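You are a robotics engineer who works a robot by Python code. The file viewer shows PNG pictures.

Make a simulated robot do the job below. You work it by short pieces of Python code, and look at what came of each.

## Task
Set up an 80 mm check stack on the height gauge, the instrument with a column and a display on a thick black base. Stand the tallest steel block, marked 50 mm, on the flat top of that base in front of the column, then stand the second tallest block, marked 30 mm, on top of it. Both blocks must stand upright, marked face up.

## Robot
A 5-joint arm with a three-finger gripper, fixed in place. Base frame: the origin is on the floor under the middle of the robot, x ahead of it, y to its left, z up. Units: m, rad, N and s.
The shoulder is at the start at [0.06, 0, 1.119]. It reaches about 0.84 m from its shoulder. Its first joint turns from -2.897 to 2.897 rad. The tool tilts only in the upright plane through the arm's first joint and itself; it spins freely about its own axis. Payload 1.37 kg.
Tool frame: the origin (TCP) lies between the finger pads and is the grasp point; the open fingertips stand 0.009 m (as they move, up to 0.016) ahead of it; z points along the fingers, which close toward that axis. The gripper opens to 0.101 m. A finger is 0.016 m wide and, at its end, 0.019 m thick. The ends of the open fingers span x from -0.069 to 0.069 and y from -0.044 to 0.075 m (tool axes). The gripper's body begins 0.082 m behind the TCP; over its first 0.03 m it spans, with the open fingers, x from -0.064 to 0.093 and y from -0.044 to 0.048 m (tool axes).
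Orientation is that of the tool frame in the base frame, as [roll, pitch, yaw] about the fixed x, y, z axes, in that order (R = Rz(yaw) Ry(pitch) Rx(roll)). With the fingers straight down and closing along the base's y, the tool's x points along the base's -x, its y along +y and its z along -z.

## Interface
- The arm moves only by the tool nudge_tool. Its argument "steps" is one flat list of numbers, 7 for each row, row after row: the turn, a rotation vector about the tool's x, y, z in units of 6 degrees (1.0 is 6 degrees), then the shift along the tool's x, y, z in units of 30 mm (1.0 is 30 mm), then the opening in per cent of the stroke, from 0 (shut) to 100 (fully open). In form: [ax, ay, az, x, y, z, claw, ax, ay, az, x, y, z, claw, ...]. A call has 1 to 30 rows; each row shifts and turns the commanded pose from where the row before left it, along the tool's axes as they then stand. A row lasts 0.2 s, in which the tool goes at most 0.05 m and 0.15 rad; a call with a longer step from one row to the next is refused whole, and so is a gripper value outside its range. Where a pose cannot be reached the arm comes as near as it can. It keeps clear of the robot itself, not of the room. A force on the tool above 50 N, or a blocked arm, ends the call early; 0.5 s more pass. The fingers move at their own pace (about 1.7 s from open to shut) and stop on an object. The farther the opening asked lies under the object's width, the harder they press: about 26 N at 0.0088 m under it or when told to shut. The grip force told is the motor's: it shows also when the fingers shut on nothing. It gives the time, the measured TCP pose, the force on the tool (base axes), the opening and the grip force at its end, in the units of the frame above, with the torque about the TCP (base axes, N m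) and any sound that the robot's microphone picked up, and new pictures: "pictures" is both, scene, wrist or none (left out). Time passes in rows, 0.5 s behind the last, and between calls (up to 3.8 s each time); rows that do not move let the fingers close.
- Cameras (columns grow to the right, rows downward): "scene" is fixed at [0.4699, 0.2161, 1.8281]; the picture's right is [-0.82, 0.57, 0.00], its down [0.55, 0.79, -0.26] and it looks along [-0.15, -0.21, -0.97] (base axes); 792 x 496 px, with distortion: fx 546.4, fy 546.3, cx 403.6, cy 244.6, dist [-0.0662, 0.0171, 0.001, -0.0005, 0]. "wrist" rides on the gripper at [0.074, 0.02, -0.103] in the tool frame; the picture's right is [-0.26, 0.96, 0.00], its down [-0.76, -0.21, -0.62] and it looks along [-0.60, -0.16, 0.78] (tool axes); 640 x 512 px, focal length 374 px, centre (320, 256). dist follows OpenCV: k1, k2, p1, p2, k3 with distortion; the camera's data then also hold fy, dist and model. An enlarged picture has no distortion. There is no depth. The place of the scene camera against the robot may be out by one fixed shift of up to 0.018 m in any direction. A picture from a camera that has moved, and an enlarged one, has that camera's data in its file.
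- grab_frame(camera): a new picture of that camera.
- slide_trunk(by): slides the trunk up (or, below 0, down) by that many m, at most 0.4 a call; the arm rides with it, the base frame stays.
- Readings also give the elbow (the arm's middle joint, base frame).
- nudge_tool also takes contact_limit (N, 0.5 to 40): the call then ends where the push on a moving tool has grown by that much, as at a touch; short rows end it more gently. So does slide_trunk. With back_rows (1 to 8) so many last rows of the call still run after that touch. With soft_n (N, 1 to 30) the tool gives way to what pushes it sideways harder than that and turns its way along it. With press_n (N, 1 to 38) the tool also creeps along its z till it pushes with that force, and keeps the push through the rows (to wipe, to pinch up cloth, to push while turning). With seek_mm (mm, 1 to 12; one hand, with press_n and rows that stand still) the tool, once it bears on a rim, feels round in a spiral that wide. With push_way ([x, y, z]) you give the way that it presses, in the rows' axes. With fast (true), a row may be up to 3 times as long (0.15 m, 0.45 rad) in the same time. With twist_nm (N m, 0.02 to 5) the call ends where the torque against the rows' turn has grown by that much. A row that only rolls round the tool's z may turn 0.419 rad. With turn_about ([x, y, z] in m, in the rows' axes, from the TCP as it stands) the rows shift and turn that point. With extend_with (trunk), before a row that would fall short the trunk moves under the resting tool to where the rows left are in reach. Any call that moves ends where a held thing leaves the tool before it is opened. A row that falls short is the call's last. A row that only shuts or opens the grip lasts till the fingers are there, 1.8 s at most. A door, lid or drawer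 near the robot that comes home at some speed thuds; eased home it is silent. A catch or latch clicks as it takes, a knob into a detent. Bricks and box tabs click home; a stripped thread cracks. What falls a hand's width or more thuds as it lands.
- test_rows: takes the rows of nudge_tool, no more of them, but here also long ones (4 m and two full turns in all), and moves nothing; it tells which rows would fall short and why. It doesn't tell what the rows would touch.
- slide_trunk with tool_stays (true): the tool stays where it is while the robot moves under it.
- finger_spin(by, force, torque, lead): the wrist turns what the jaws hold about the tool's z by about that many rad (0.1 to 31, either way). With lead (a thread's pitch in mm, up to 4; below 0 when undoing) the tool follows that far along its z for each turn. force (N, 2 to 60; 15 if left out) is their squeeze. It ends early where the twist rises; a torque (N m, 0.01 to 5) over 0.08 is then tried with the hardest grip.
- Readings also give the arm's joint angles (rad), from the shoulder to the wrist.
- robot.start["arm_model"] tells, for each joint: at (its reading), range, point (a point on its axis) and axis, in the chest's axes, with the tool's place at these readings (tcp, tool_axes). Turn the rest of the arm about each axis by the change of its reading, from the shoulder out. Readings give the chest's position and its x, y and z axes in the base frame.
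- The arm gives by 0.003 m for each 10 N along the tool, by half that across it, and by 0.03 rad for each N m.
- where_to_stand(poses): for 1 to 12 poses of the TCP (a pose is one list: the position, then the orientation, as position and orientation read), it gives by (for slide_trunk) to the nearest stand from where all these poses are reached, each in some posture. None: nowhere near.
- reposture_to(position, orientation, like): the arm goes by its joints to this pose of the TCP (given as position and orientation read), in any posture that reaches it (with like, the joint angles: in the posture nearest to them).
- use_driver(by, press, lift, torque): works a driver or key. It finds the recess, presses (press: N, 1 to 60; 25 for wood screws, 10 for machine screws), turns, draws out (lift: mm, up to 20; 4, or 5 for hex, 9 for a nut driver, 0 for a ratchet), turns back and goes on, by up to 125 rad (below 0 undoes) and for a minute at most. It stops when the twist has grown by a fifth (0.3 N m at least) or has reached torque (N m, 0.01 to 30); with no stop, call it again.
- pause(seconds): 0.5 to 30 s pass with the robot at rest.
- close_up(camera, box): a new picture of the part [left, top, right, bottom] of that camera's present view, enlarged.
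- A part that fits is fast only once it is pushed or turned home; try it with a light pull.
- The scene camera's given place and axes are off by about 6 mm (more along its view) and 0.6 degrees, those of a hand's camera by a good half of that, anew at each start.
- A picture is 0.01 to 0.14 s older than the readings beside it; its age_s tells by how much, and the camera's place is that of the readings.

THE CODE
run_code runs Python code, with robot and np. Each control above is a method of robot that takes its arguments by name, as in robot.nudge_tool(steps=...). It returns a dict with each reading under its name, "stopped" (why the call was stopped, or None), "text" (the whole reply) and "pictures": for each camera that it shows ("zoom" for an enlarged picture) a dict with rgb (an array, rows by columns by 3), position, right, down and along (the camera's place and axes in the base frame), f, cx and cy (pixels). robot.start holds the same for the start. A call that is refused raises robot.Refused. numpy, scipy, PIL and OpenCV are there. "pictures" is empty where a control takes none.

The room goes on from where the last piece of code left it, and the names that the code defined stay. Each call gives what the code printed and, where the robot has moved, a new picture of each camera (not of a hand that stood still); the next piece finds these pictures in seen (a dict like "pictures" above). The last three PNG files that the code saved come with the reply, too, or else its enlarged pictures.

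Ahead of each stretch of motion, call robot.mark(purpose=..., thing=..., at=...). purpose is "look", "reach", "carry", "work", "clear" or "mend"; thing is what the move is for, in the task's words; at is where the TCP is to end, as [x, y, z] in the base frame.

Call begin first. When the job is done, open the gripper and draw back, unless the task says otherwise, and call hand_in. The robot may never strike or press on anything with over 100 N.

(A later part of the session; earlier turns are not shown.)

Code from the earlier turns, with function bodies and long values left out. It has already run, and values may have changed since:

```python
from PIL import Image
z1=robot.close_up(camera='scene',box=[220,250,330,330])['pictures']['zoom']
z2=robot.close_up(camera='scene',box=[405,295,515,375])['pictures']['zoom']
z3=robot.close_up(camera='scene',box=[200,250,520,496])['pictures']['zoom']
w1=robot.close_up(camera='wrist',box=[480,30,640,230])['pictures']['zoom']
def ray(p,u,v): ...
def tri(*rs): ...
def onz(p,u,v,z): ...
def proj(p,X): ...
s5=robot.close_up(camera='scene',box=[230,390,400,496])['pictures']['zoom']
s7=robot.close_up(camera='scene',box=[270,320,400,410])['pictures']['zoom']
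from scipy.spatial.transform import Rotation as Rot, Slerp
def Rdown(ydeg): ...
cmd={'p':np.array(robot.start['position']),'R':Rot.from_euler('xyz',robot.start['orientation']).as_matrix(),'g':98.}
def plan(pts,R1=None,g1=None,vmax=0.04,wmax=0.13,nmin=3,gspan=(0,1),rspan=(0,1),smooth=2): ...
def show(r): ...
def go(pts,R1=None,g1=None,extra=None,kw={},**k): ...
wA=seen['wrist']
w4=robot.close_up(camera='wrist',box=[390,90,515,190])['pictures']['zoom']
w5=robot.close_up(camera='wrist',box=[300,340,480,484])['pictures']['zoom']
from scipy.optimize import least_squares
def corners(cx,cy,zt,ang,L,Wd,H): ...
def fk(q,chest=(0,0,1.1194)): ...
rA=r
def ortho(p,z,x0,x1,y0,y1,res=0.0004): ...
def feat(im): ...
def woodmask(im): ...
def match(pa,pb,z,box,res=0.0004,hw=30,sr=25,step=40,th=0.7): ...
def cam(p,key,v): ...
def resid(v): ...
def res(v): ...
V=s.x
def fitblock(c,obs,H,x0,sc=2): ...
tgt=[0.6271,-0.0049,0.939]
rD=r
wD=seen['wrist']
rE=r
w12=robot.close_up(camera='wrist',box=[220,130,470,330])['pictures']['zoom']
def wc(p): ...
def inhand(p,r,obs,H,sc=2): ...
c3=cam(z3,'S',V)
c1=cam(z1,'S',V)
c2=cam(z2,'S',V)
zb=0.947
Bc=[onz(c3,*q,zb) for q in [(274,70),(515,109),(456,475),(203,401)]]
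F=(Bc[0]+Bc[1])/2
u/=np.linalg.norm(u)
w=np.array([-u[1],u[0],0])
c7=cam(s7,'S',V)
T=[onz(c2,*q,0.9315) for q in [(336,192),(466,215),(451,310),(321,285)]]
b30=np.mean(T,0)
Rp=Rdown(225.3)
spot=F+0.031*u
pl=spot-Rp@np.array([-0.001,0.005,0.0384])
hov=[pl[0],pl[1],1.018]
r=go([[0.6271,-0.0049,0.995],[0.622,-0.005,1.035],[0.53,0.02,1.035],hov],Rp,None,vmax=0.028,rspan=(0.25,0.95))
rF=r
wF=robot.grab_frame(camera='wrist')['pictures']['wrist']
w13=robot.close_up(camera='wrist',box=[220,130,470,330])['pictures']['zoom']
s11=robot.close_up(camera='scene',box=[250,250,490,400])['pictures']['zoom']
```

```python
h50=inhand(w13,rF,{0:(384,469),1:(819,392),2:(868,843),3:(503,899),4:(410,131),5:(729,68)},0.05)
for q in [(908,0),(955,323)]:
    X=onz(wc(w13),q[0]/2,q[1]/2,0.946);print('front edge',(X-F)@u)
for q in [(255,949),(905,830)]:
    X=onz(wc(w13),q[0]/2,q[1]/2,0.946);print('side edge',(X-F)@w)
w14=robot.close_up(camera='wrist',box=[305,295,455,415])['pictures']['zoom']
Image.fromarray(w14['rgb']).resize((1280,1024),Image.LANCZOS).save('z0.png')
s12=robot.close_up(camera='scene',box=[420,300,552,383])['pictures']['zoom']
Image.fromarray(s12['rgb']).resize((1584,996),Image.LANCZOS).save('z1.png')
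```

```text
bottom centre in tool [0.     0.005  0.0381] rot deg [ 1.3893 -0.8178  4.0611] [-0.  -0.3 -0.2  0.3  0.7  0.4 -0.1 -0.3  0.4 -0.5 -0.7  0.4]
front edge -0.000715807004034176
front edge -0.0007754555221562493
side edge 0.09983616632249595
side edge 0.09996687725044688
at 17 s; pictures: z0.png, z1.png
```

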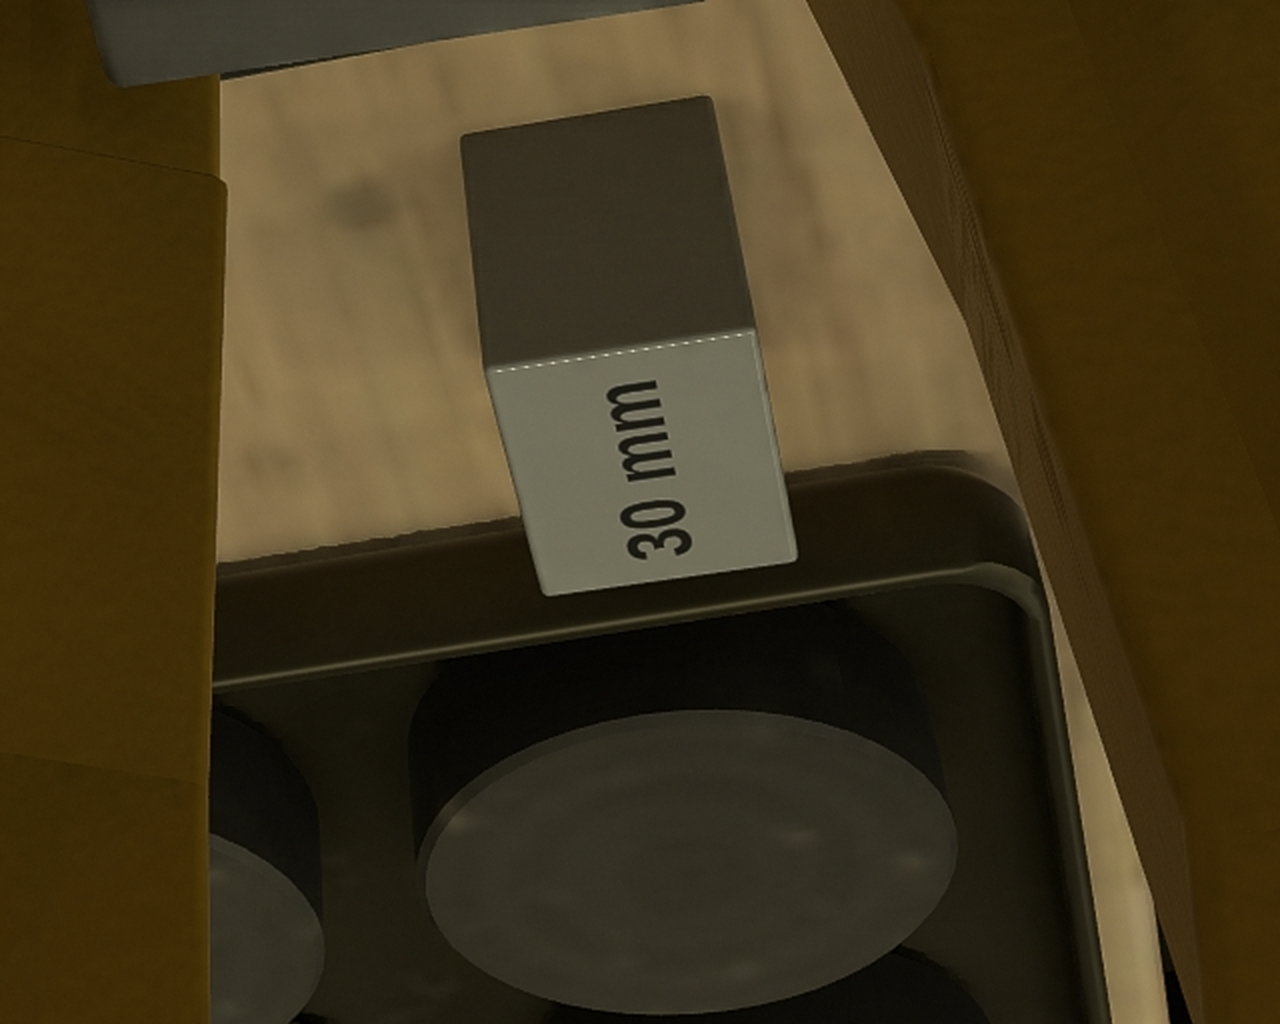

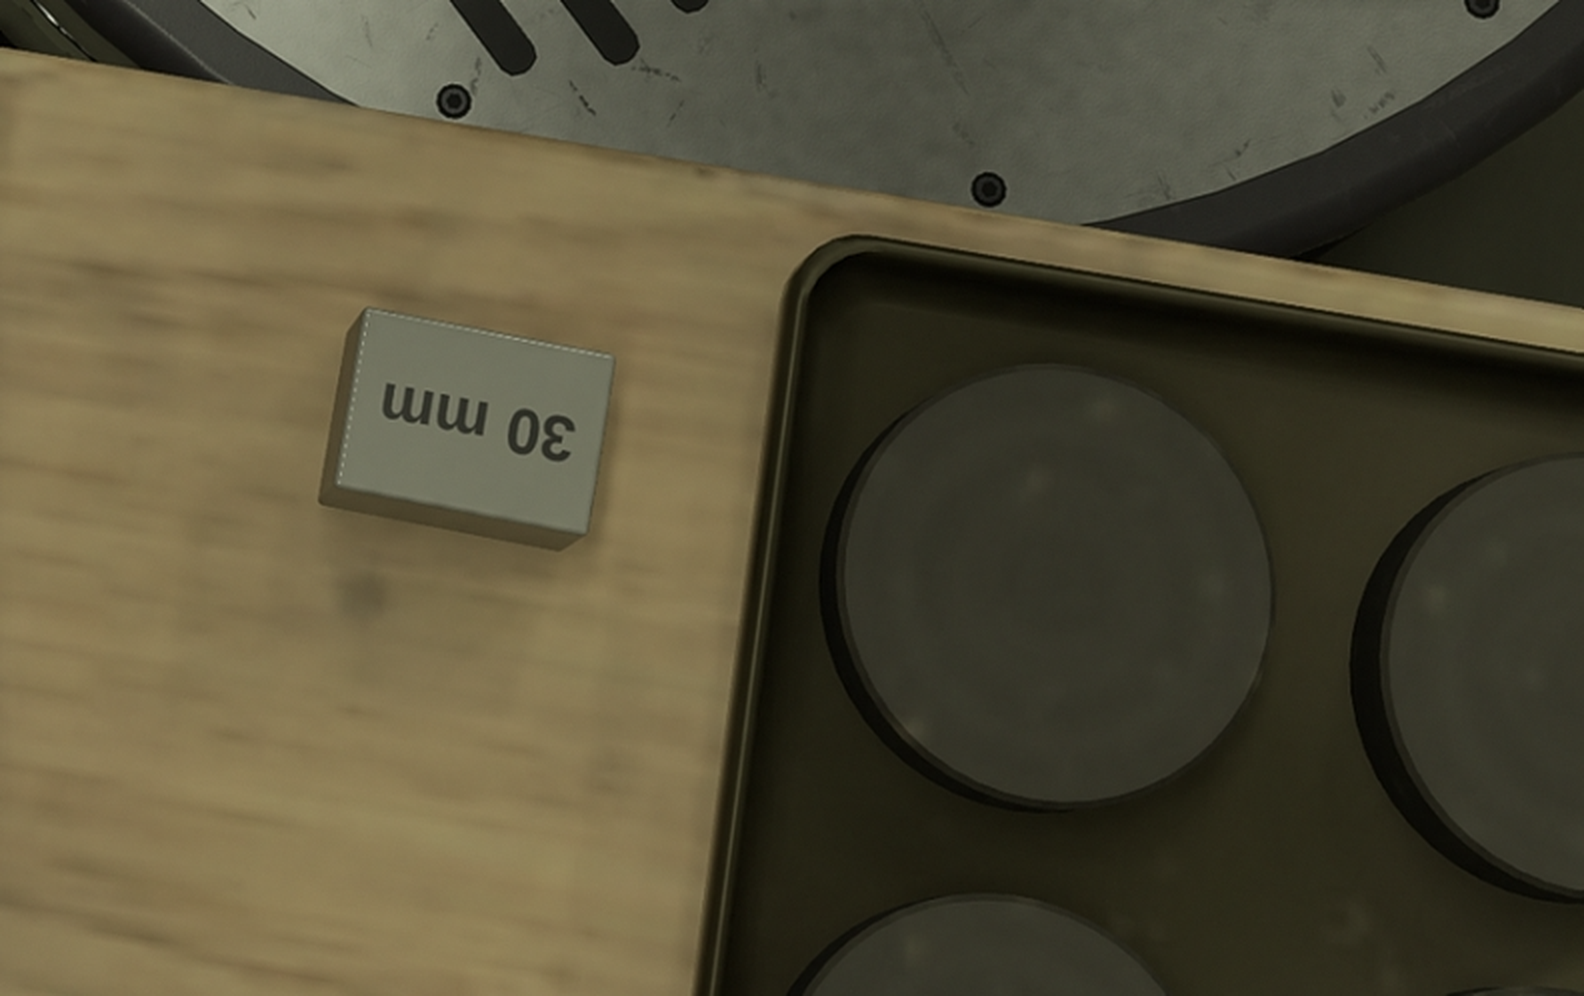

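```python
cF=wc(w14);c12=cam(s12,'S',V)
b30f=fitblock(cF,{0:(484,368),1:(756,327),2:(799,560),3:(542,598),4:(459,134),5:(712,94)},0.03,[0.352,0.203,0.93,3.93])
def loc(X):return np.array([(X-F)@u,(X-F)@w,X[2]])
print('30',loc(b30f[:3]),loc(b30))
for a,b in [((457,821),(915,728)),((912,860),(1105,405)),((756,327),(367,307)),((542,598),(587,535))]:
    x,e=tri(ray(cF,a[0]/2,a[1]/2),ray(c12,b[0]/2,b[1]/2));print(loc(x),e)
for z in [0.91,0.915,0.92,0.925]:print('rim',loc(onz(cF,600/2,628/2,z)),loc(onz(c12,775/2,490/2,z)),loc(onz(c12,758/2,490/2,z)))
robot.mark(purpose='carry',thing='50 mm steel block',at=[float(x) for x in pl])
r=go([[pl[0],pl[1],0.979]],Rdown(229),None,vmax=0.005,rspan=(0,0.6),kw=dict(contact_limit=3))
rG=r;print(r['text'])
```

```text
[0.3517 0.203  0.9323 3.9055] 223.76610158990093 [-0.   1.  -0.2  1.4 -0.6  0.5  0.8 -1.1  0.5 -1.  -0.5 -1.1]
30 [0.0353 0.1738 0.9323] [0.0359 0.1738 0.9315]
[0.0663 0.2394 0.9244] [np.float64(0.00015782016863045238), np.float64(0.00015782016863038272)]
[0.0187 0.26   0.9241] [np.float64(9.78569027195272e-06), np.float64(9.785690271971313e-06)]
[0.0227 0.157  0.9317] [np.float64(0.00027171593692097164), np.float64(0.0002717159369209529)]
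[0.0485 0.1909 0.9324] [np.float64(0.0001618356455353467), np.float64(0.0001618356455352273)]
rim [0.0469 0.2291 0.91  ] [0.0363 0.2184 0.91  ] [0.0367 0.216  0.91  ]
rim [0.0462 0.222  0.915 ] [0.0368 0.2177 0.915 ] [0.0372 0.2154 0.915 ]
rim [0.0455 0.2149 0.92  ] [0.0373 0.217  0.92  ] [0.0377 0.2147 0.92  ]
rim [0.0448 0.2077 0.925 ] [0.0378 0.2164 0.925 ] [0.0382 0.214  0.925 ]
{'stopped': "stopped in row 10: the force on the tool changed by as much as was asked; the commanded pose now lies on the row's line, as far along as the tool got", 'time': 19.5, 'position': [0.4755, 0.0798, 0.9877], 'orientation': [3.139, 0.0, -0.715], 'force': [0.4, 0.3, -3.0], 'wrist_torque': [0.01, 0.01, -0.01], 'opening': 0.0238, 'grasp_force': 17.9}
{"joints allow a turn about the tool's z of": [5.236, -0.698], 'stopped in row 10': "the force on the tool changed by as much as was asked; the commanded pose now lies on the row's line, as far along as the tool got"}
time: 19.5
position: [0.4755, 0.0798, 0.9877]
orientation: [3.139, 0.0, -0.715]
force: [0.4, 0.3, -3.0]
wrist_torque: [0.01, 0.01, -0.01]
opening: 0.0238
grasp_force: 17.9
joint angles: [-0.187, 0.571, 0.0, 1.785, 0.0, 0.787, -2.239]
elbow: [0.2666, 0.0404, 1.3844]
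joints allow a turn about the tool's z of: [5.236, -0.698]
trunk travel left (down, up): [-0.518, 0.072]
chest position: [-0.0011, 0.0013, 1.1184]
chest axes: [[1.0, 0.0, -0.0003], [0.0, 1.0, -0.0009], [0.0003, 0.0009, 1.0]]
stopped in row 10: the force on the tool changed by as much as was asked; the commanded pose now lies on the row's line, as far along as the tool got
at 19 s; pictures: scene, wrist
```

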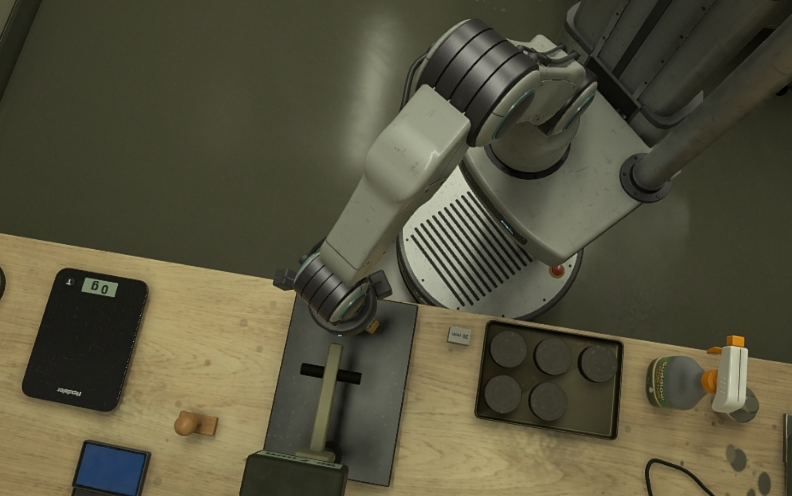

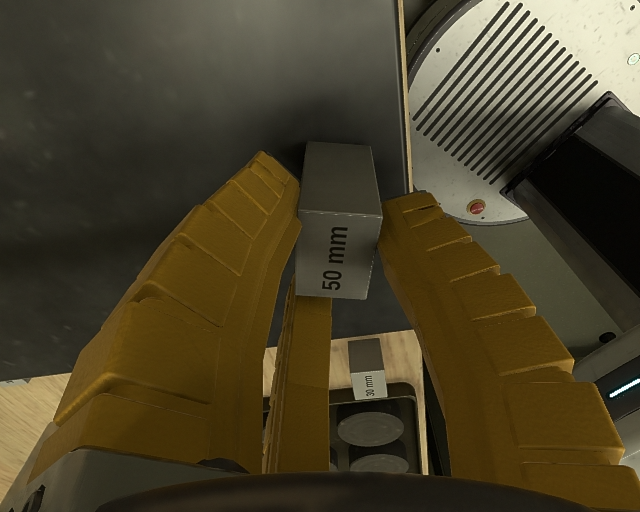

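```python
cmd['p']=np.array([pl[0],pl[1],0.9877])
robot.mark(purpose='carry',thing='50 mm steel block',at=[float(pl[0]),float(pl[1]),0.985])
r=go([[pl[0],pl[1],0.9852]],nmin=2,extra=[[0,0,0,0,0,0,20]]*2)
rH=r
w15=robot.close_up(camera='wrist',box=[220,120,470,320])['pictures']['zoom']
Image.fromarray(w15['rgb']).resize((1280,1024),Image.LANCZOS).save('z0.png')
```

```text
{'stopped': None, 'time': 20.3, 'position': [0.4761, 0.0808, 0.9854], 'orientation': [3.141, -0.002, -0.717], 'force': [0.5, -0.2, -1.3], 'wrist_torque': [0.02, -0.01, 0.01], 'opening': 0.0242, 'grasp_force': 17.9}
{'mean force': [0.5, -0.66, -1.6], "joints allow a turn about the tool's z of": [5.236, -0.698]}
at 20 s; pictures: scene, wrist, z0.png
```

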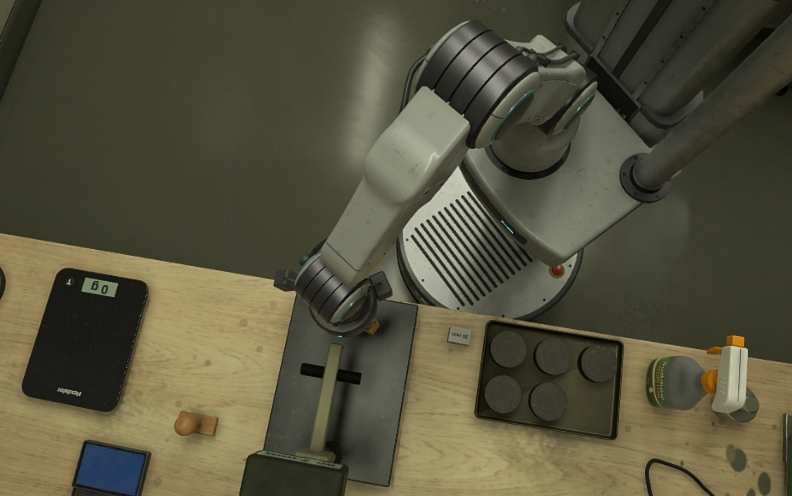

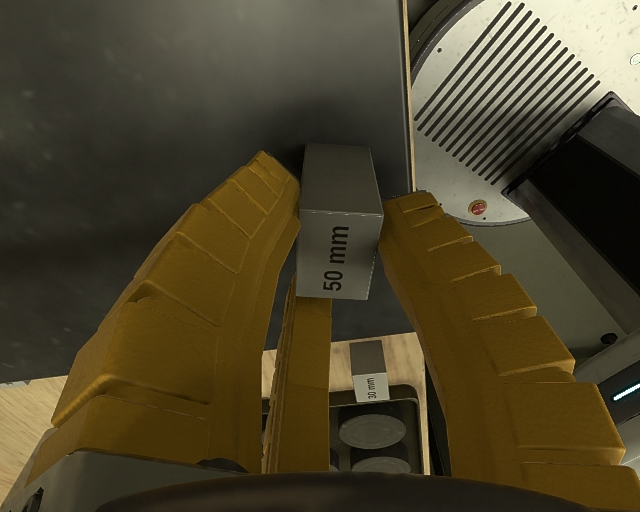

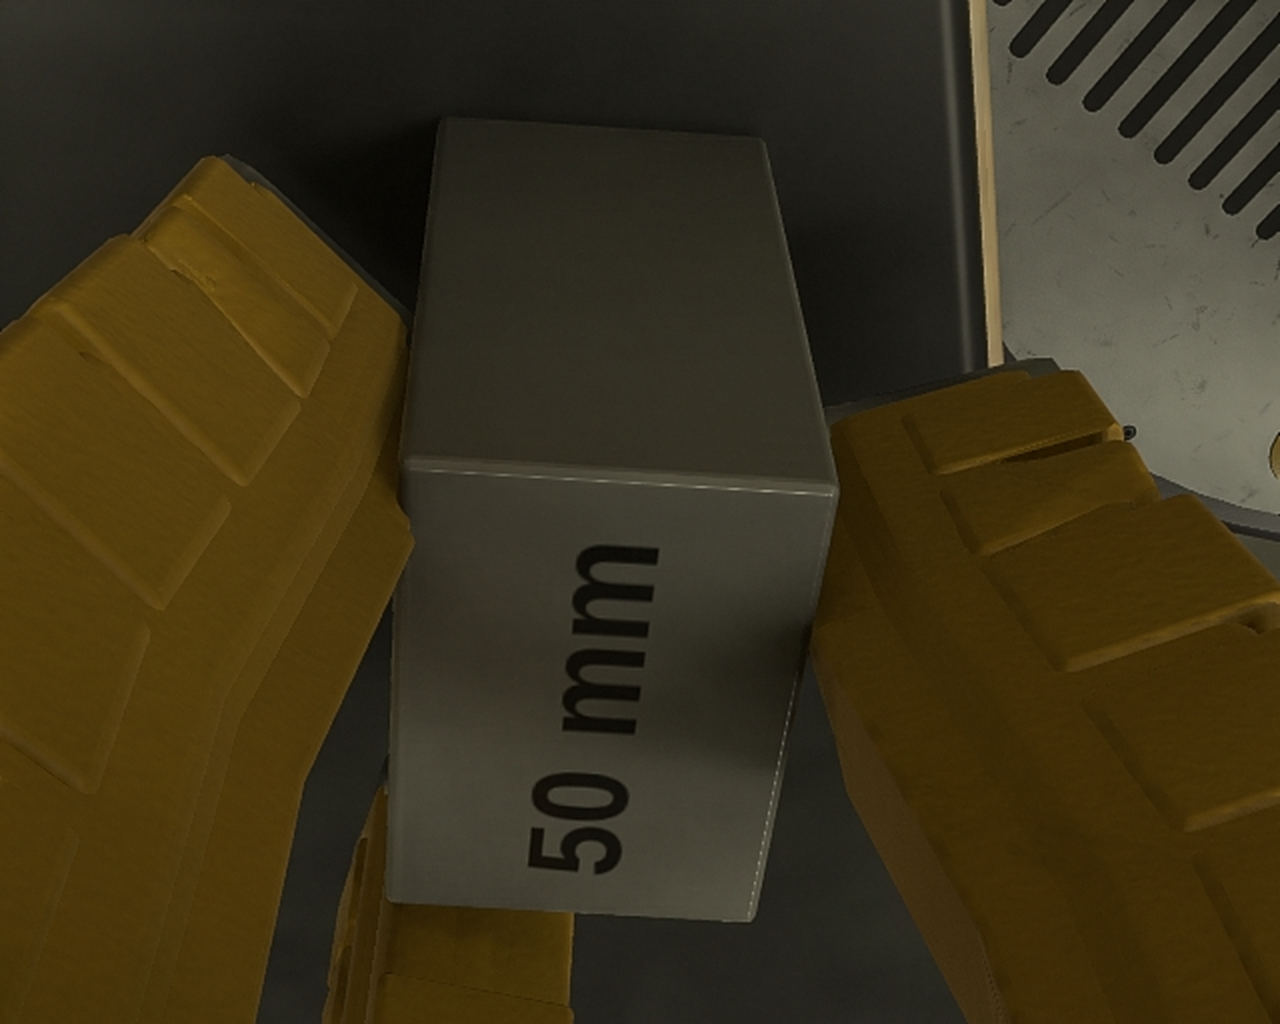

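```python
h50=inhand(w15,rH,{0:(398,460),1:(841,484),2:(756,924),3:(385,902),4:(439,115),5:(764,137)},0.05)
def Rof(r):return Rot.from_euler('xyz',r['orientation']).as_matrix()
print('block bottom',rH['position']+Rof(rH)@h50[:3],loc(rH['position']+Rof(rH)@h50[:3]))
def onx(p,r,q,x):
    o,d=ray(wc(p),*q);R=Rof(r);o=R.T@(o-r['position']);d=R.T@d;return o+d*(x-o[0])/d[0]
print('open 56.6')
for q in [(418,194),(470,181),(495,210),(519,236),(544,266),(571,310),(603,373),(639,410)]:print(onx(wD,rD,q,0.008))
print('open 69.6')
for q in [(440,190),(505,181),(529,212),(563,276),(613,382)]:print(onx(wA,rA,q,0.008))
print('grip')
for q in [(386,201),(434,192),(469,227),(537,297),(575,360),(625,452)]:print(onx(wF,rF,q,0.008))
```

```text
bottom centre in tool [0.0023 0.0033 0.0375] rot deg [-0.5995  0.2448 18.4359] [ 0.2 -0.8 -0.3  0.4 -0.7 -0.1  0.8  0.9  0.2  0.1 -0.2 -0.5]
block bottom [0.4757 0.0767 0.9479] [ 0.0328 -0.0032  0.9479]
open 56.6
[0.008  0.0333 0.0074]
[0.008  0.0504 0.0081]
[ 0.008   0.0517 -0.0109]
[ 0.008   0.0529 -0.0244]
[ 0.008   0.0536 -0.0368]
[ 0.008   0.0527 -0.0506]
[ 0.008   0.0507 -0.0652]
[ 0.008   0.0522 -0.0723]
open 69.6
[0.008  0.0405 0.0066]
[0.008  0.0595 0.0033]
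[ 0.008   0.0591 -0.0149]
[ 0.008   0.0557 -0.0404]
[ 0.008   0.0514 -0.0661]
grip
[0.008  0.0224 0.0064]
[0.008  0.038  0.0053]
[ 0.008   0.0424 -0.0169]
[ 0.008   0.048  -0.0459]
[ 0.008   0.0476 -0.0619]
[ 0.008   0.0466 -0.0779]
at 20 s; pictures: none, as the robot has not moved
```

```python
Rg=Rdown(223.8-17.5)
g30=np.array([0.3518,0.2031,0.923])-Rg@np.array([-0.001,0.0035,0]);print(g30)
robot.mark(purpose='clear',thing='50 mm steel block',at=[float(pl[0]),float(pl[1]),0.985])
r=robot.nudge_tool(steps=[0,0,0,0,0,0.02,26, 0,0,0,0,0,0,54]);cmd['g']=54;cmd['p'][2]-=0.0006;show(r)
wI=robot.grab_frame(camera='wrist')['pictures']['wrist'];rI=r
w16=robot.close_up(camera='wrist',box=[220,120,470,320])['pictures']['zoom']
Image.fromarray(w16['rgb']).resize((1280,1024),Image.LANCZOS).save('z0.png')
assert r['opening']>0.048 and r['stopped'] is None
robot.mark(purpose='reach',thing='30 mm steel block',at=[float(g30[0]),float(g30[1]),0.968])
r=go([[pl[0],pl[1],1.02],[pl[0],pl[1],1.042],[g30[0],g30[1],1.03],[g30[0],g30[1],0.968]],Rg,None,vmax=0.028,rspan=(0.25,0.9))
rJ=r
w17=robot.close_up(camera='wrist',box=[240,100,415,240])['pictures']['zoom']
Image.fromarray(w17['rgb']).resize((1280,1024),Image.LANCZOS).save('z1.png')
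s13=robot.close_up(camera='scene',box=[290,270,422,353])['pictures']['zoom']
Image.fromarray(s13['rgb']).resize((1584,996),Image.LANCZOS).save('z2.png')
```

```text
[0.3554 0.2038 0.923 ]
{'stopped': None, 'time': 21.3, 'position': [0.4741, 0.0811, 0.9857], 'orientation': [-3.141, -0.002, -0.717], 'force': [0.6, 0.0, 0.0], 'wrist_torque': [-0.01, 0.01, 0.01], 'opening': 0.0535, 'grasp_force': 2.7}
{"joints allow a turn about the tool's z of": [5.236, -0.698]}
{'stopped': None, 'time': 25.4, 'position': [0.3555, 0.2032, 0.9682], 'orientation': [-3.137, 0.0, -1.107], 'force': [-0.2, 0.6, -0.2], 'wrist_torque': [-0.01, 0.01, 0.02], 'opening': 0.0535, 'grasp_force': 3.2}
{"joints allow a turn about the tool's z of": [4.363, -1.571]}
at 25 s; pictures: scene, wrist, z0.png, z1.png, z2.png
```

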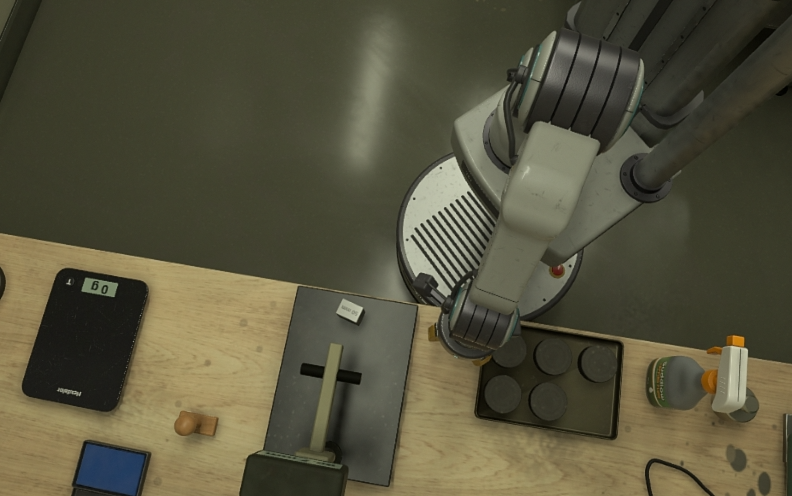

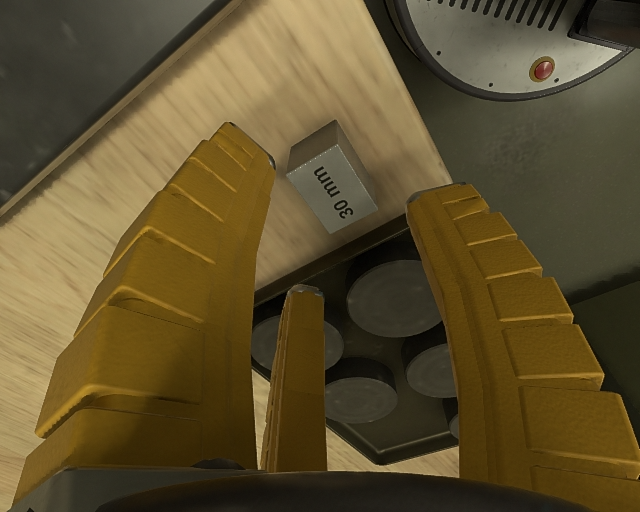

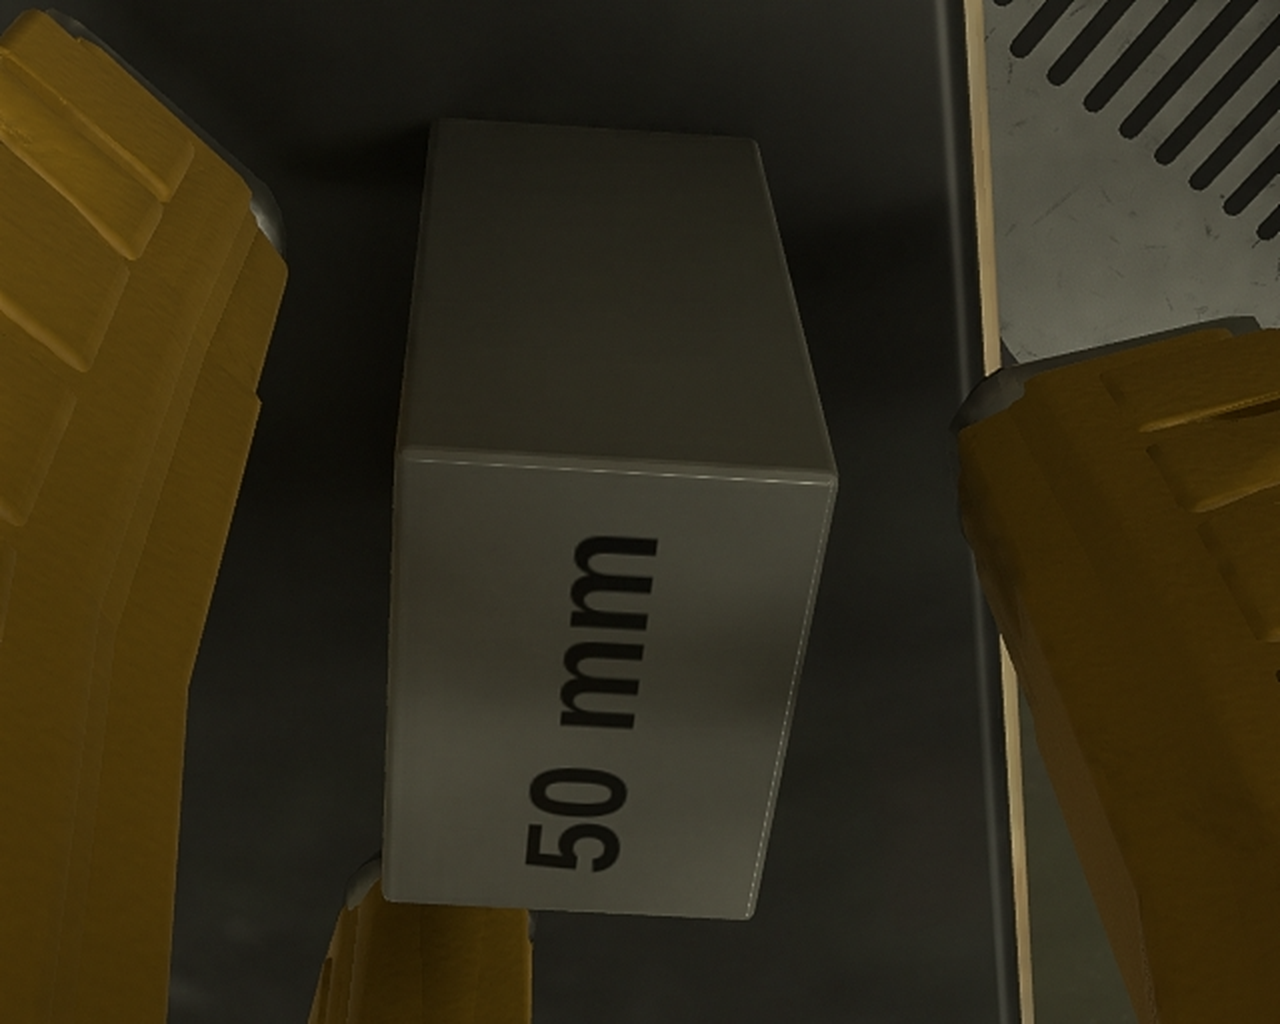

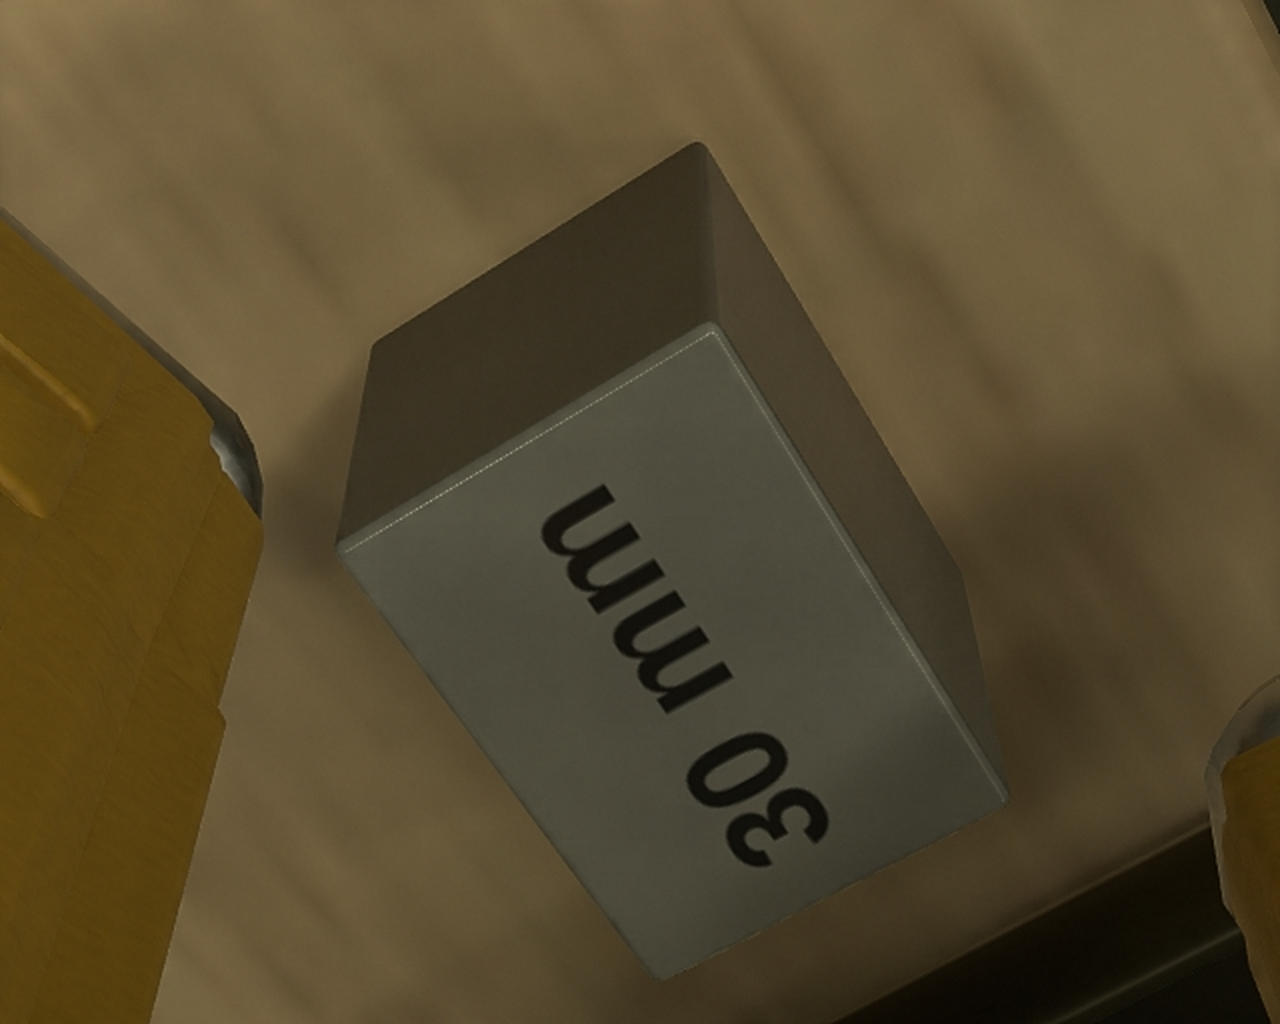

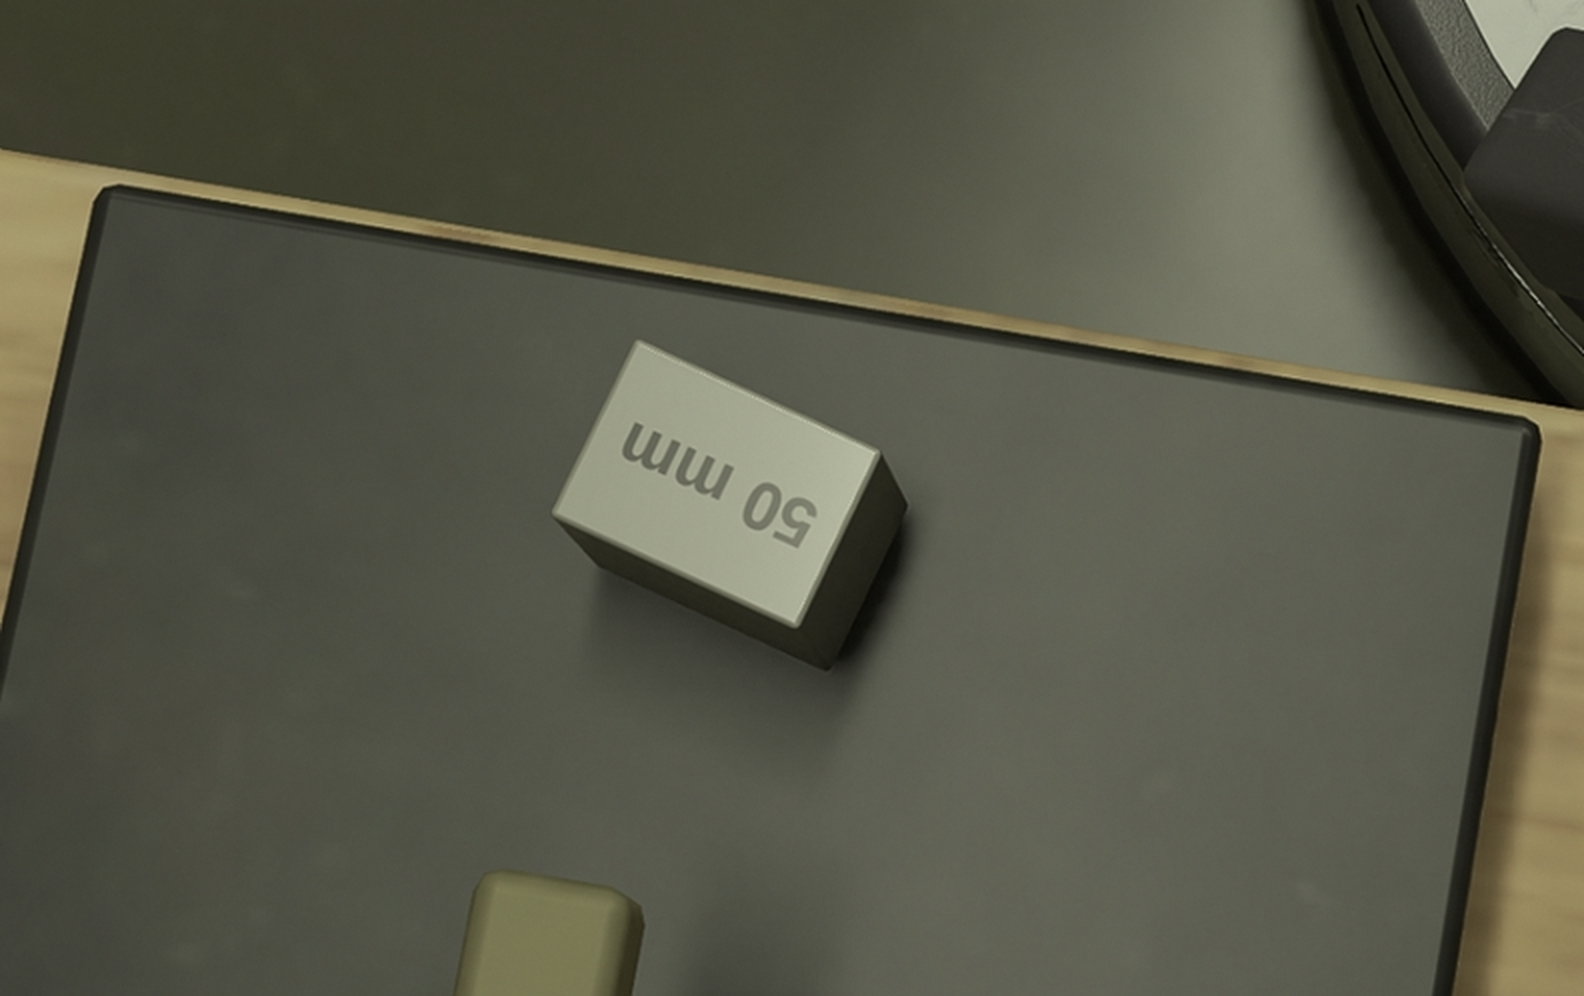

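```python
b30=fitblock(wc(w17),{0:(332,549),1:(714,320),2:(1013,800),3:(660,983),4:(372,344),5:(703,137)},0.03,[0.352,0.203,0.93,3.93])
b50=fitblock(wc(w16),{0:(395,448),1:(840,474),2:(753,922),3:(382,900),4:(430,117),5:(757,138)},0.05,[0.475,0.077,0.998,3.68])
c13=cam(s13,'S',V);T=[onz(c13,q[0]/2,q[1]/2,0.9975) for q in [(551,515),(637,338),(882,450),(797,630)]]
d=T[1]-T[0]+T[2]-T[3];print(np.mean(T,0),np.degrees(np.arctan2(d[1],d[0]))%360)
print(Rof(rJ).T@(b30[:3]-rJ['position']), cmd['p'],fk(rJ['joint angles'])[0],fk(rI['joint angles'])[0])
```

```text
[0.3523 0.2026 0.9315 3.9061] 223.8002809043852 [ 1.   0.4  0.2  0.1  0.4  0.3 -0.7 -0.2 -0.1 -0.1 -1.  -0.5]
[0.4756 0.076  0.9975 3.6698] 210.26379917887002 [ 0.3  1.  -0.8  0.9 -0.6 -0.8  0.3  0.7  1.4 -1.2 -0.3 -1.3]
[0.4753 0.0768 0.9975] 210.30222180166052
[-0.0009  0.0033  0.0367] [0.3554 0.2038 0.968 ] [0.356  0.2022 0.9689] [0.476  0.079  0.9858]
at 25 s; pictures: none, as the robot has not moved
```

```python
robot.mark(purpose='reach',thing='30 mm steel block',at=[float(g30[0]),float(g30[1]),0.922])
r=go([[g30[0],g30[1],0.922]],None,51,vmax=0.014,gspan=(0,0.3),kw=dict(contact_limit=4));rK=r
```

```text
{'stopped': None, 'time': 27.7, 'position': [0.3574, 0.2036, 0.9216], 'orientation': [-3.137, 0.0, -1.107], 'force': [0.0, -0.2, -0.3], 'wrist_torque': [0.02, 0.02, 0.02], 'opening': 0.051, 'grasp_force': 2.9}
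{"joints allow a turn about the tool's z of": [4.363, -1.571]}
at 28 s; pictures: scene, wrist
```

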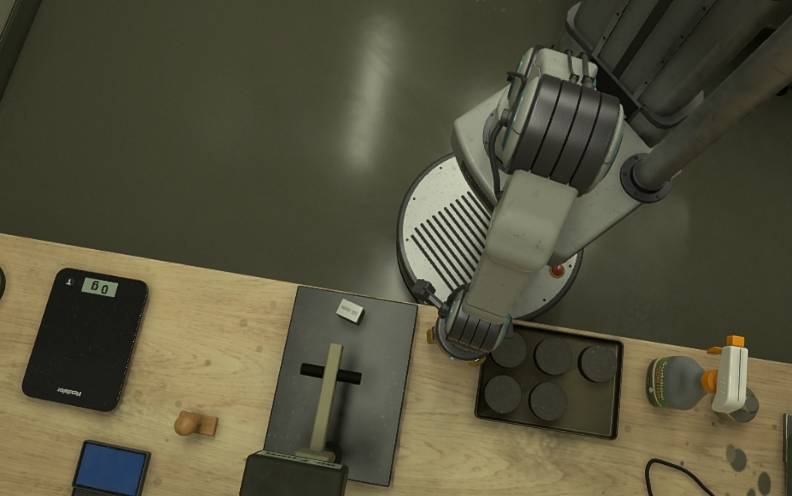

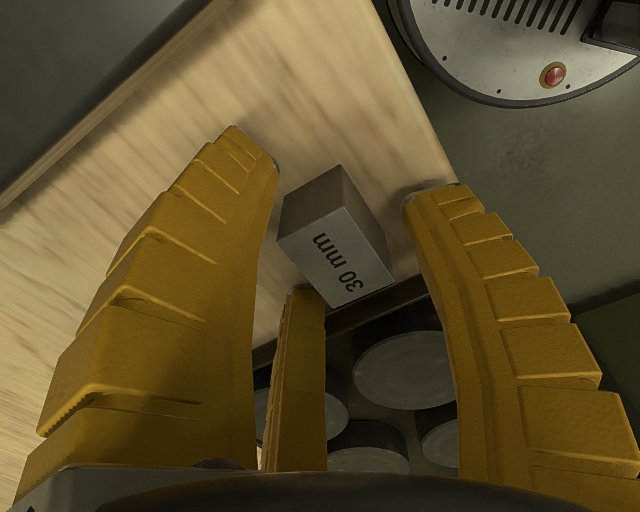

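```python
robot.mark(purpose='reach',thing='30 mm steel block',at=[float(g30[0]),float(g30[1]),0.922])
r=robot.nudge_tool(steps=[0,0,0,0,0,0,19]);cmd['g']=19;show(r);rL=r
w18=robot.close_up(camera='wrist',box=[220,130,470,330])['pictures']['zoom']
Image.fromarray(w18['rgb']).resize((1280,1024),Image.LANCZOS).save('z0.png')
```

```text
{'stopped': None, 'time': 28.7, 'position': [0.3554, 0.2027, 0.924], 'orientation': [-3.137, 0.0, -1.108], 'force': [0.1, -1.0, 2.6], 'wrist_torque': [-0.05, -0.01, -0.03], 'opening': 0.0244, 'grasp_force': 22.3}
{'mean force': [0.11, 0.03, 0.84], "joints allow a turn about the tool's z of": [4.363, -1.571]}
at 29 s; pictures: scene, wrist, z0.png
```

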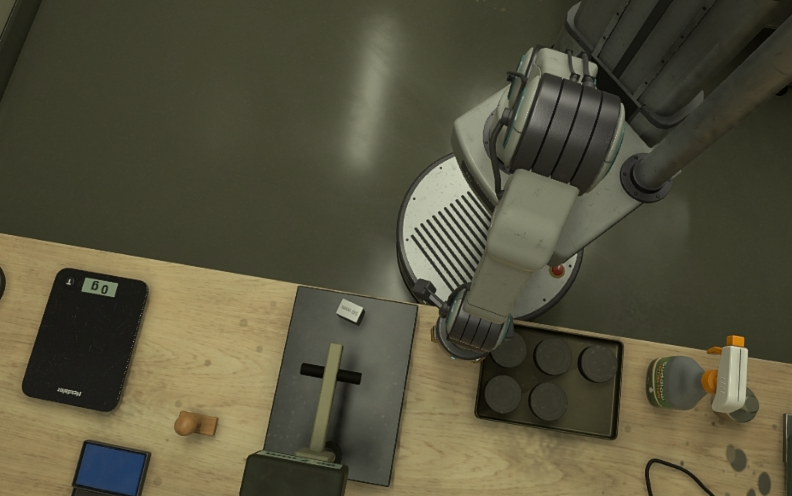

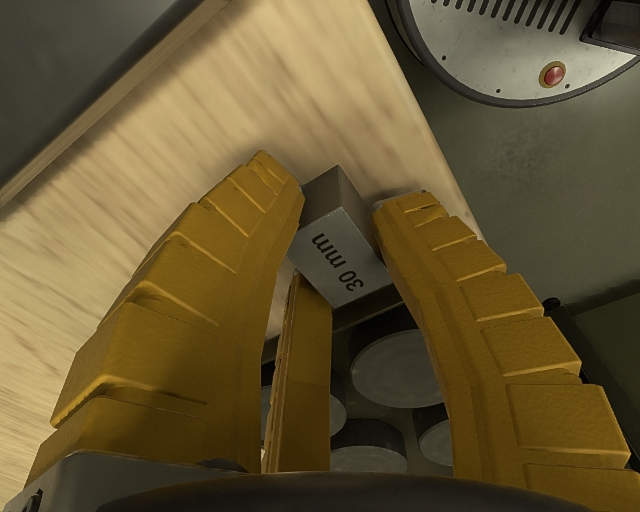

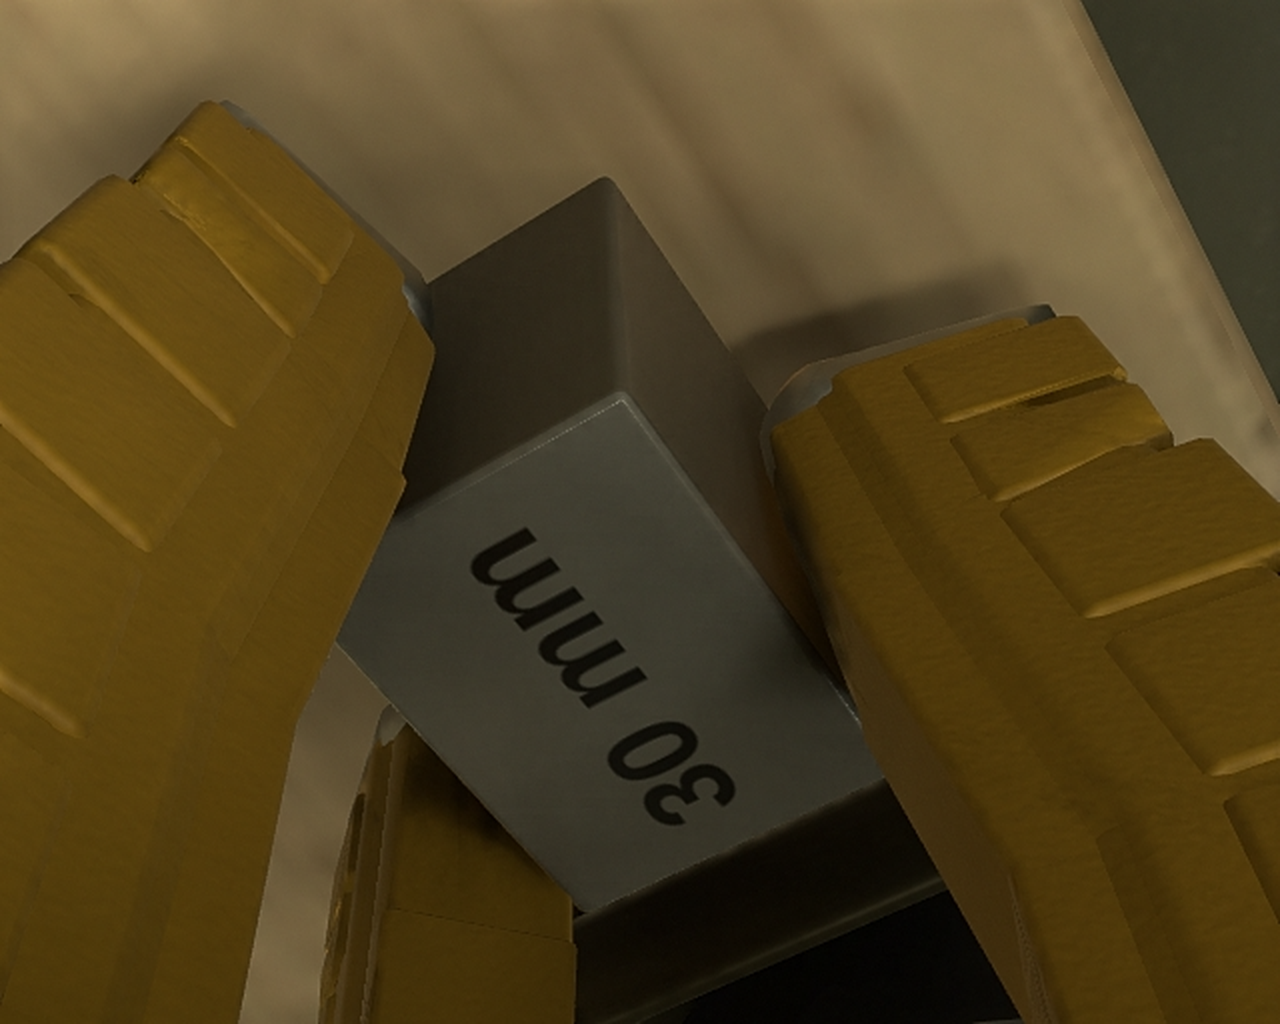

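```python
Rs=Rdown(210.3-17.7)
top50=np.array([0.4756,0.0763,0.9975])
ps=top50-Rs@np.array([-0.001,0.003,0.0215]);print(ps)
robot.mark(purpose='carry',thing='30 mm steel block',at=[float(x) for x in ps])
r=go([[g30[0],g30[1],0.99],[g30[0]+0.01,g30[1]-0.012,1.06],[ps[0]-0.02,ps[1]+0.02,1.065],[ps[0],ps[1],1.048]],Rs,None,vmax=0.028,rspan=(0.25,0.9))
rM=r
w19=robot.close_up(camera='wrist',box=[190,90,490,330])['pictures']['zoom']
Image.fromarray((255*(w19['rgb']/255.)**0.65).astype('u1')).resize((1280,1024),Image.LANCZOS).save('z0.png')
```

```text
[0.4787 0.076  1.019 ]
{'stopped': None, 'time': 32.2, 'position': [0.4789, 0.0743, 1.0487], 'orientation': [3.139, -0.001, -1.355], 'force': [-0.5, -0.2, -2.2], 'wrist_torque': [0.01, 0.0, -0.03], 'opening': 0.0241, 'grasp_force': 19.0}
{"joints allow a turn about the tool's z of": [4.538, -1.396]}
at 32 s; pictures: scene, wrist, z0.png
```

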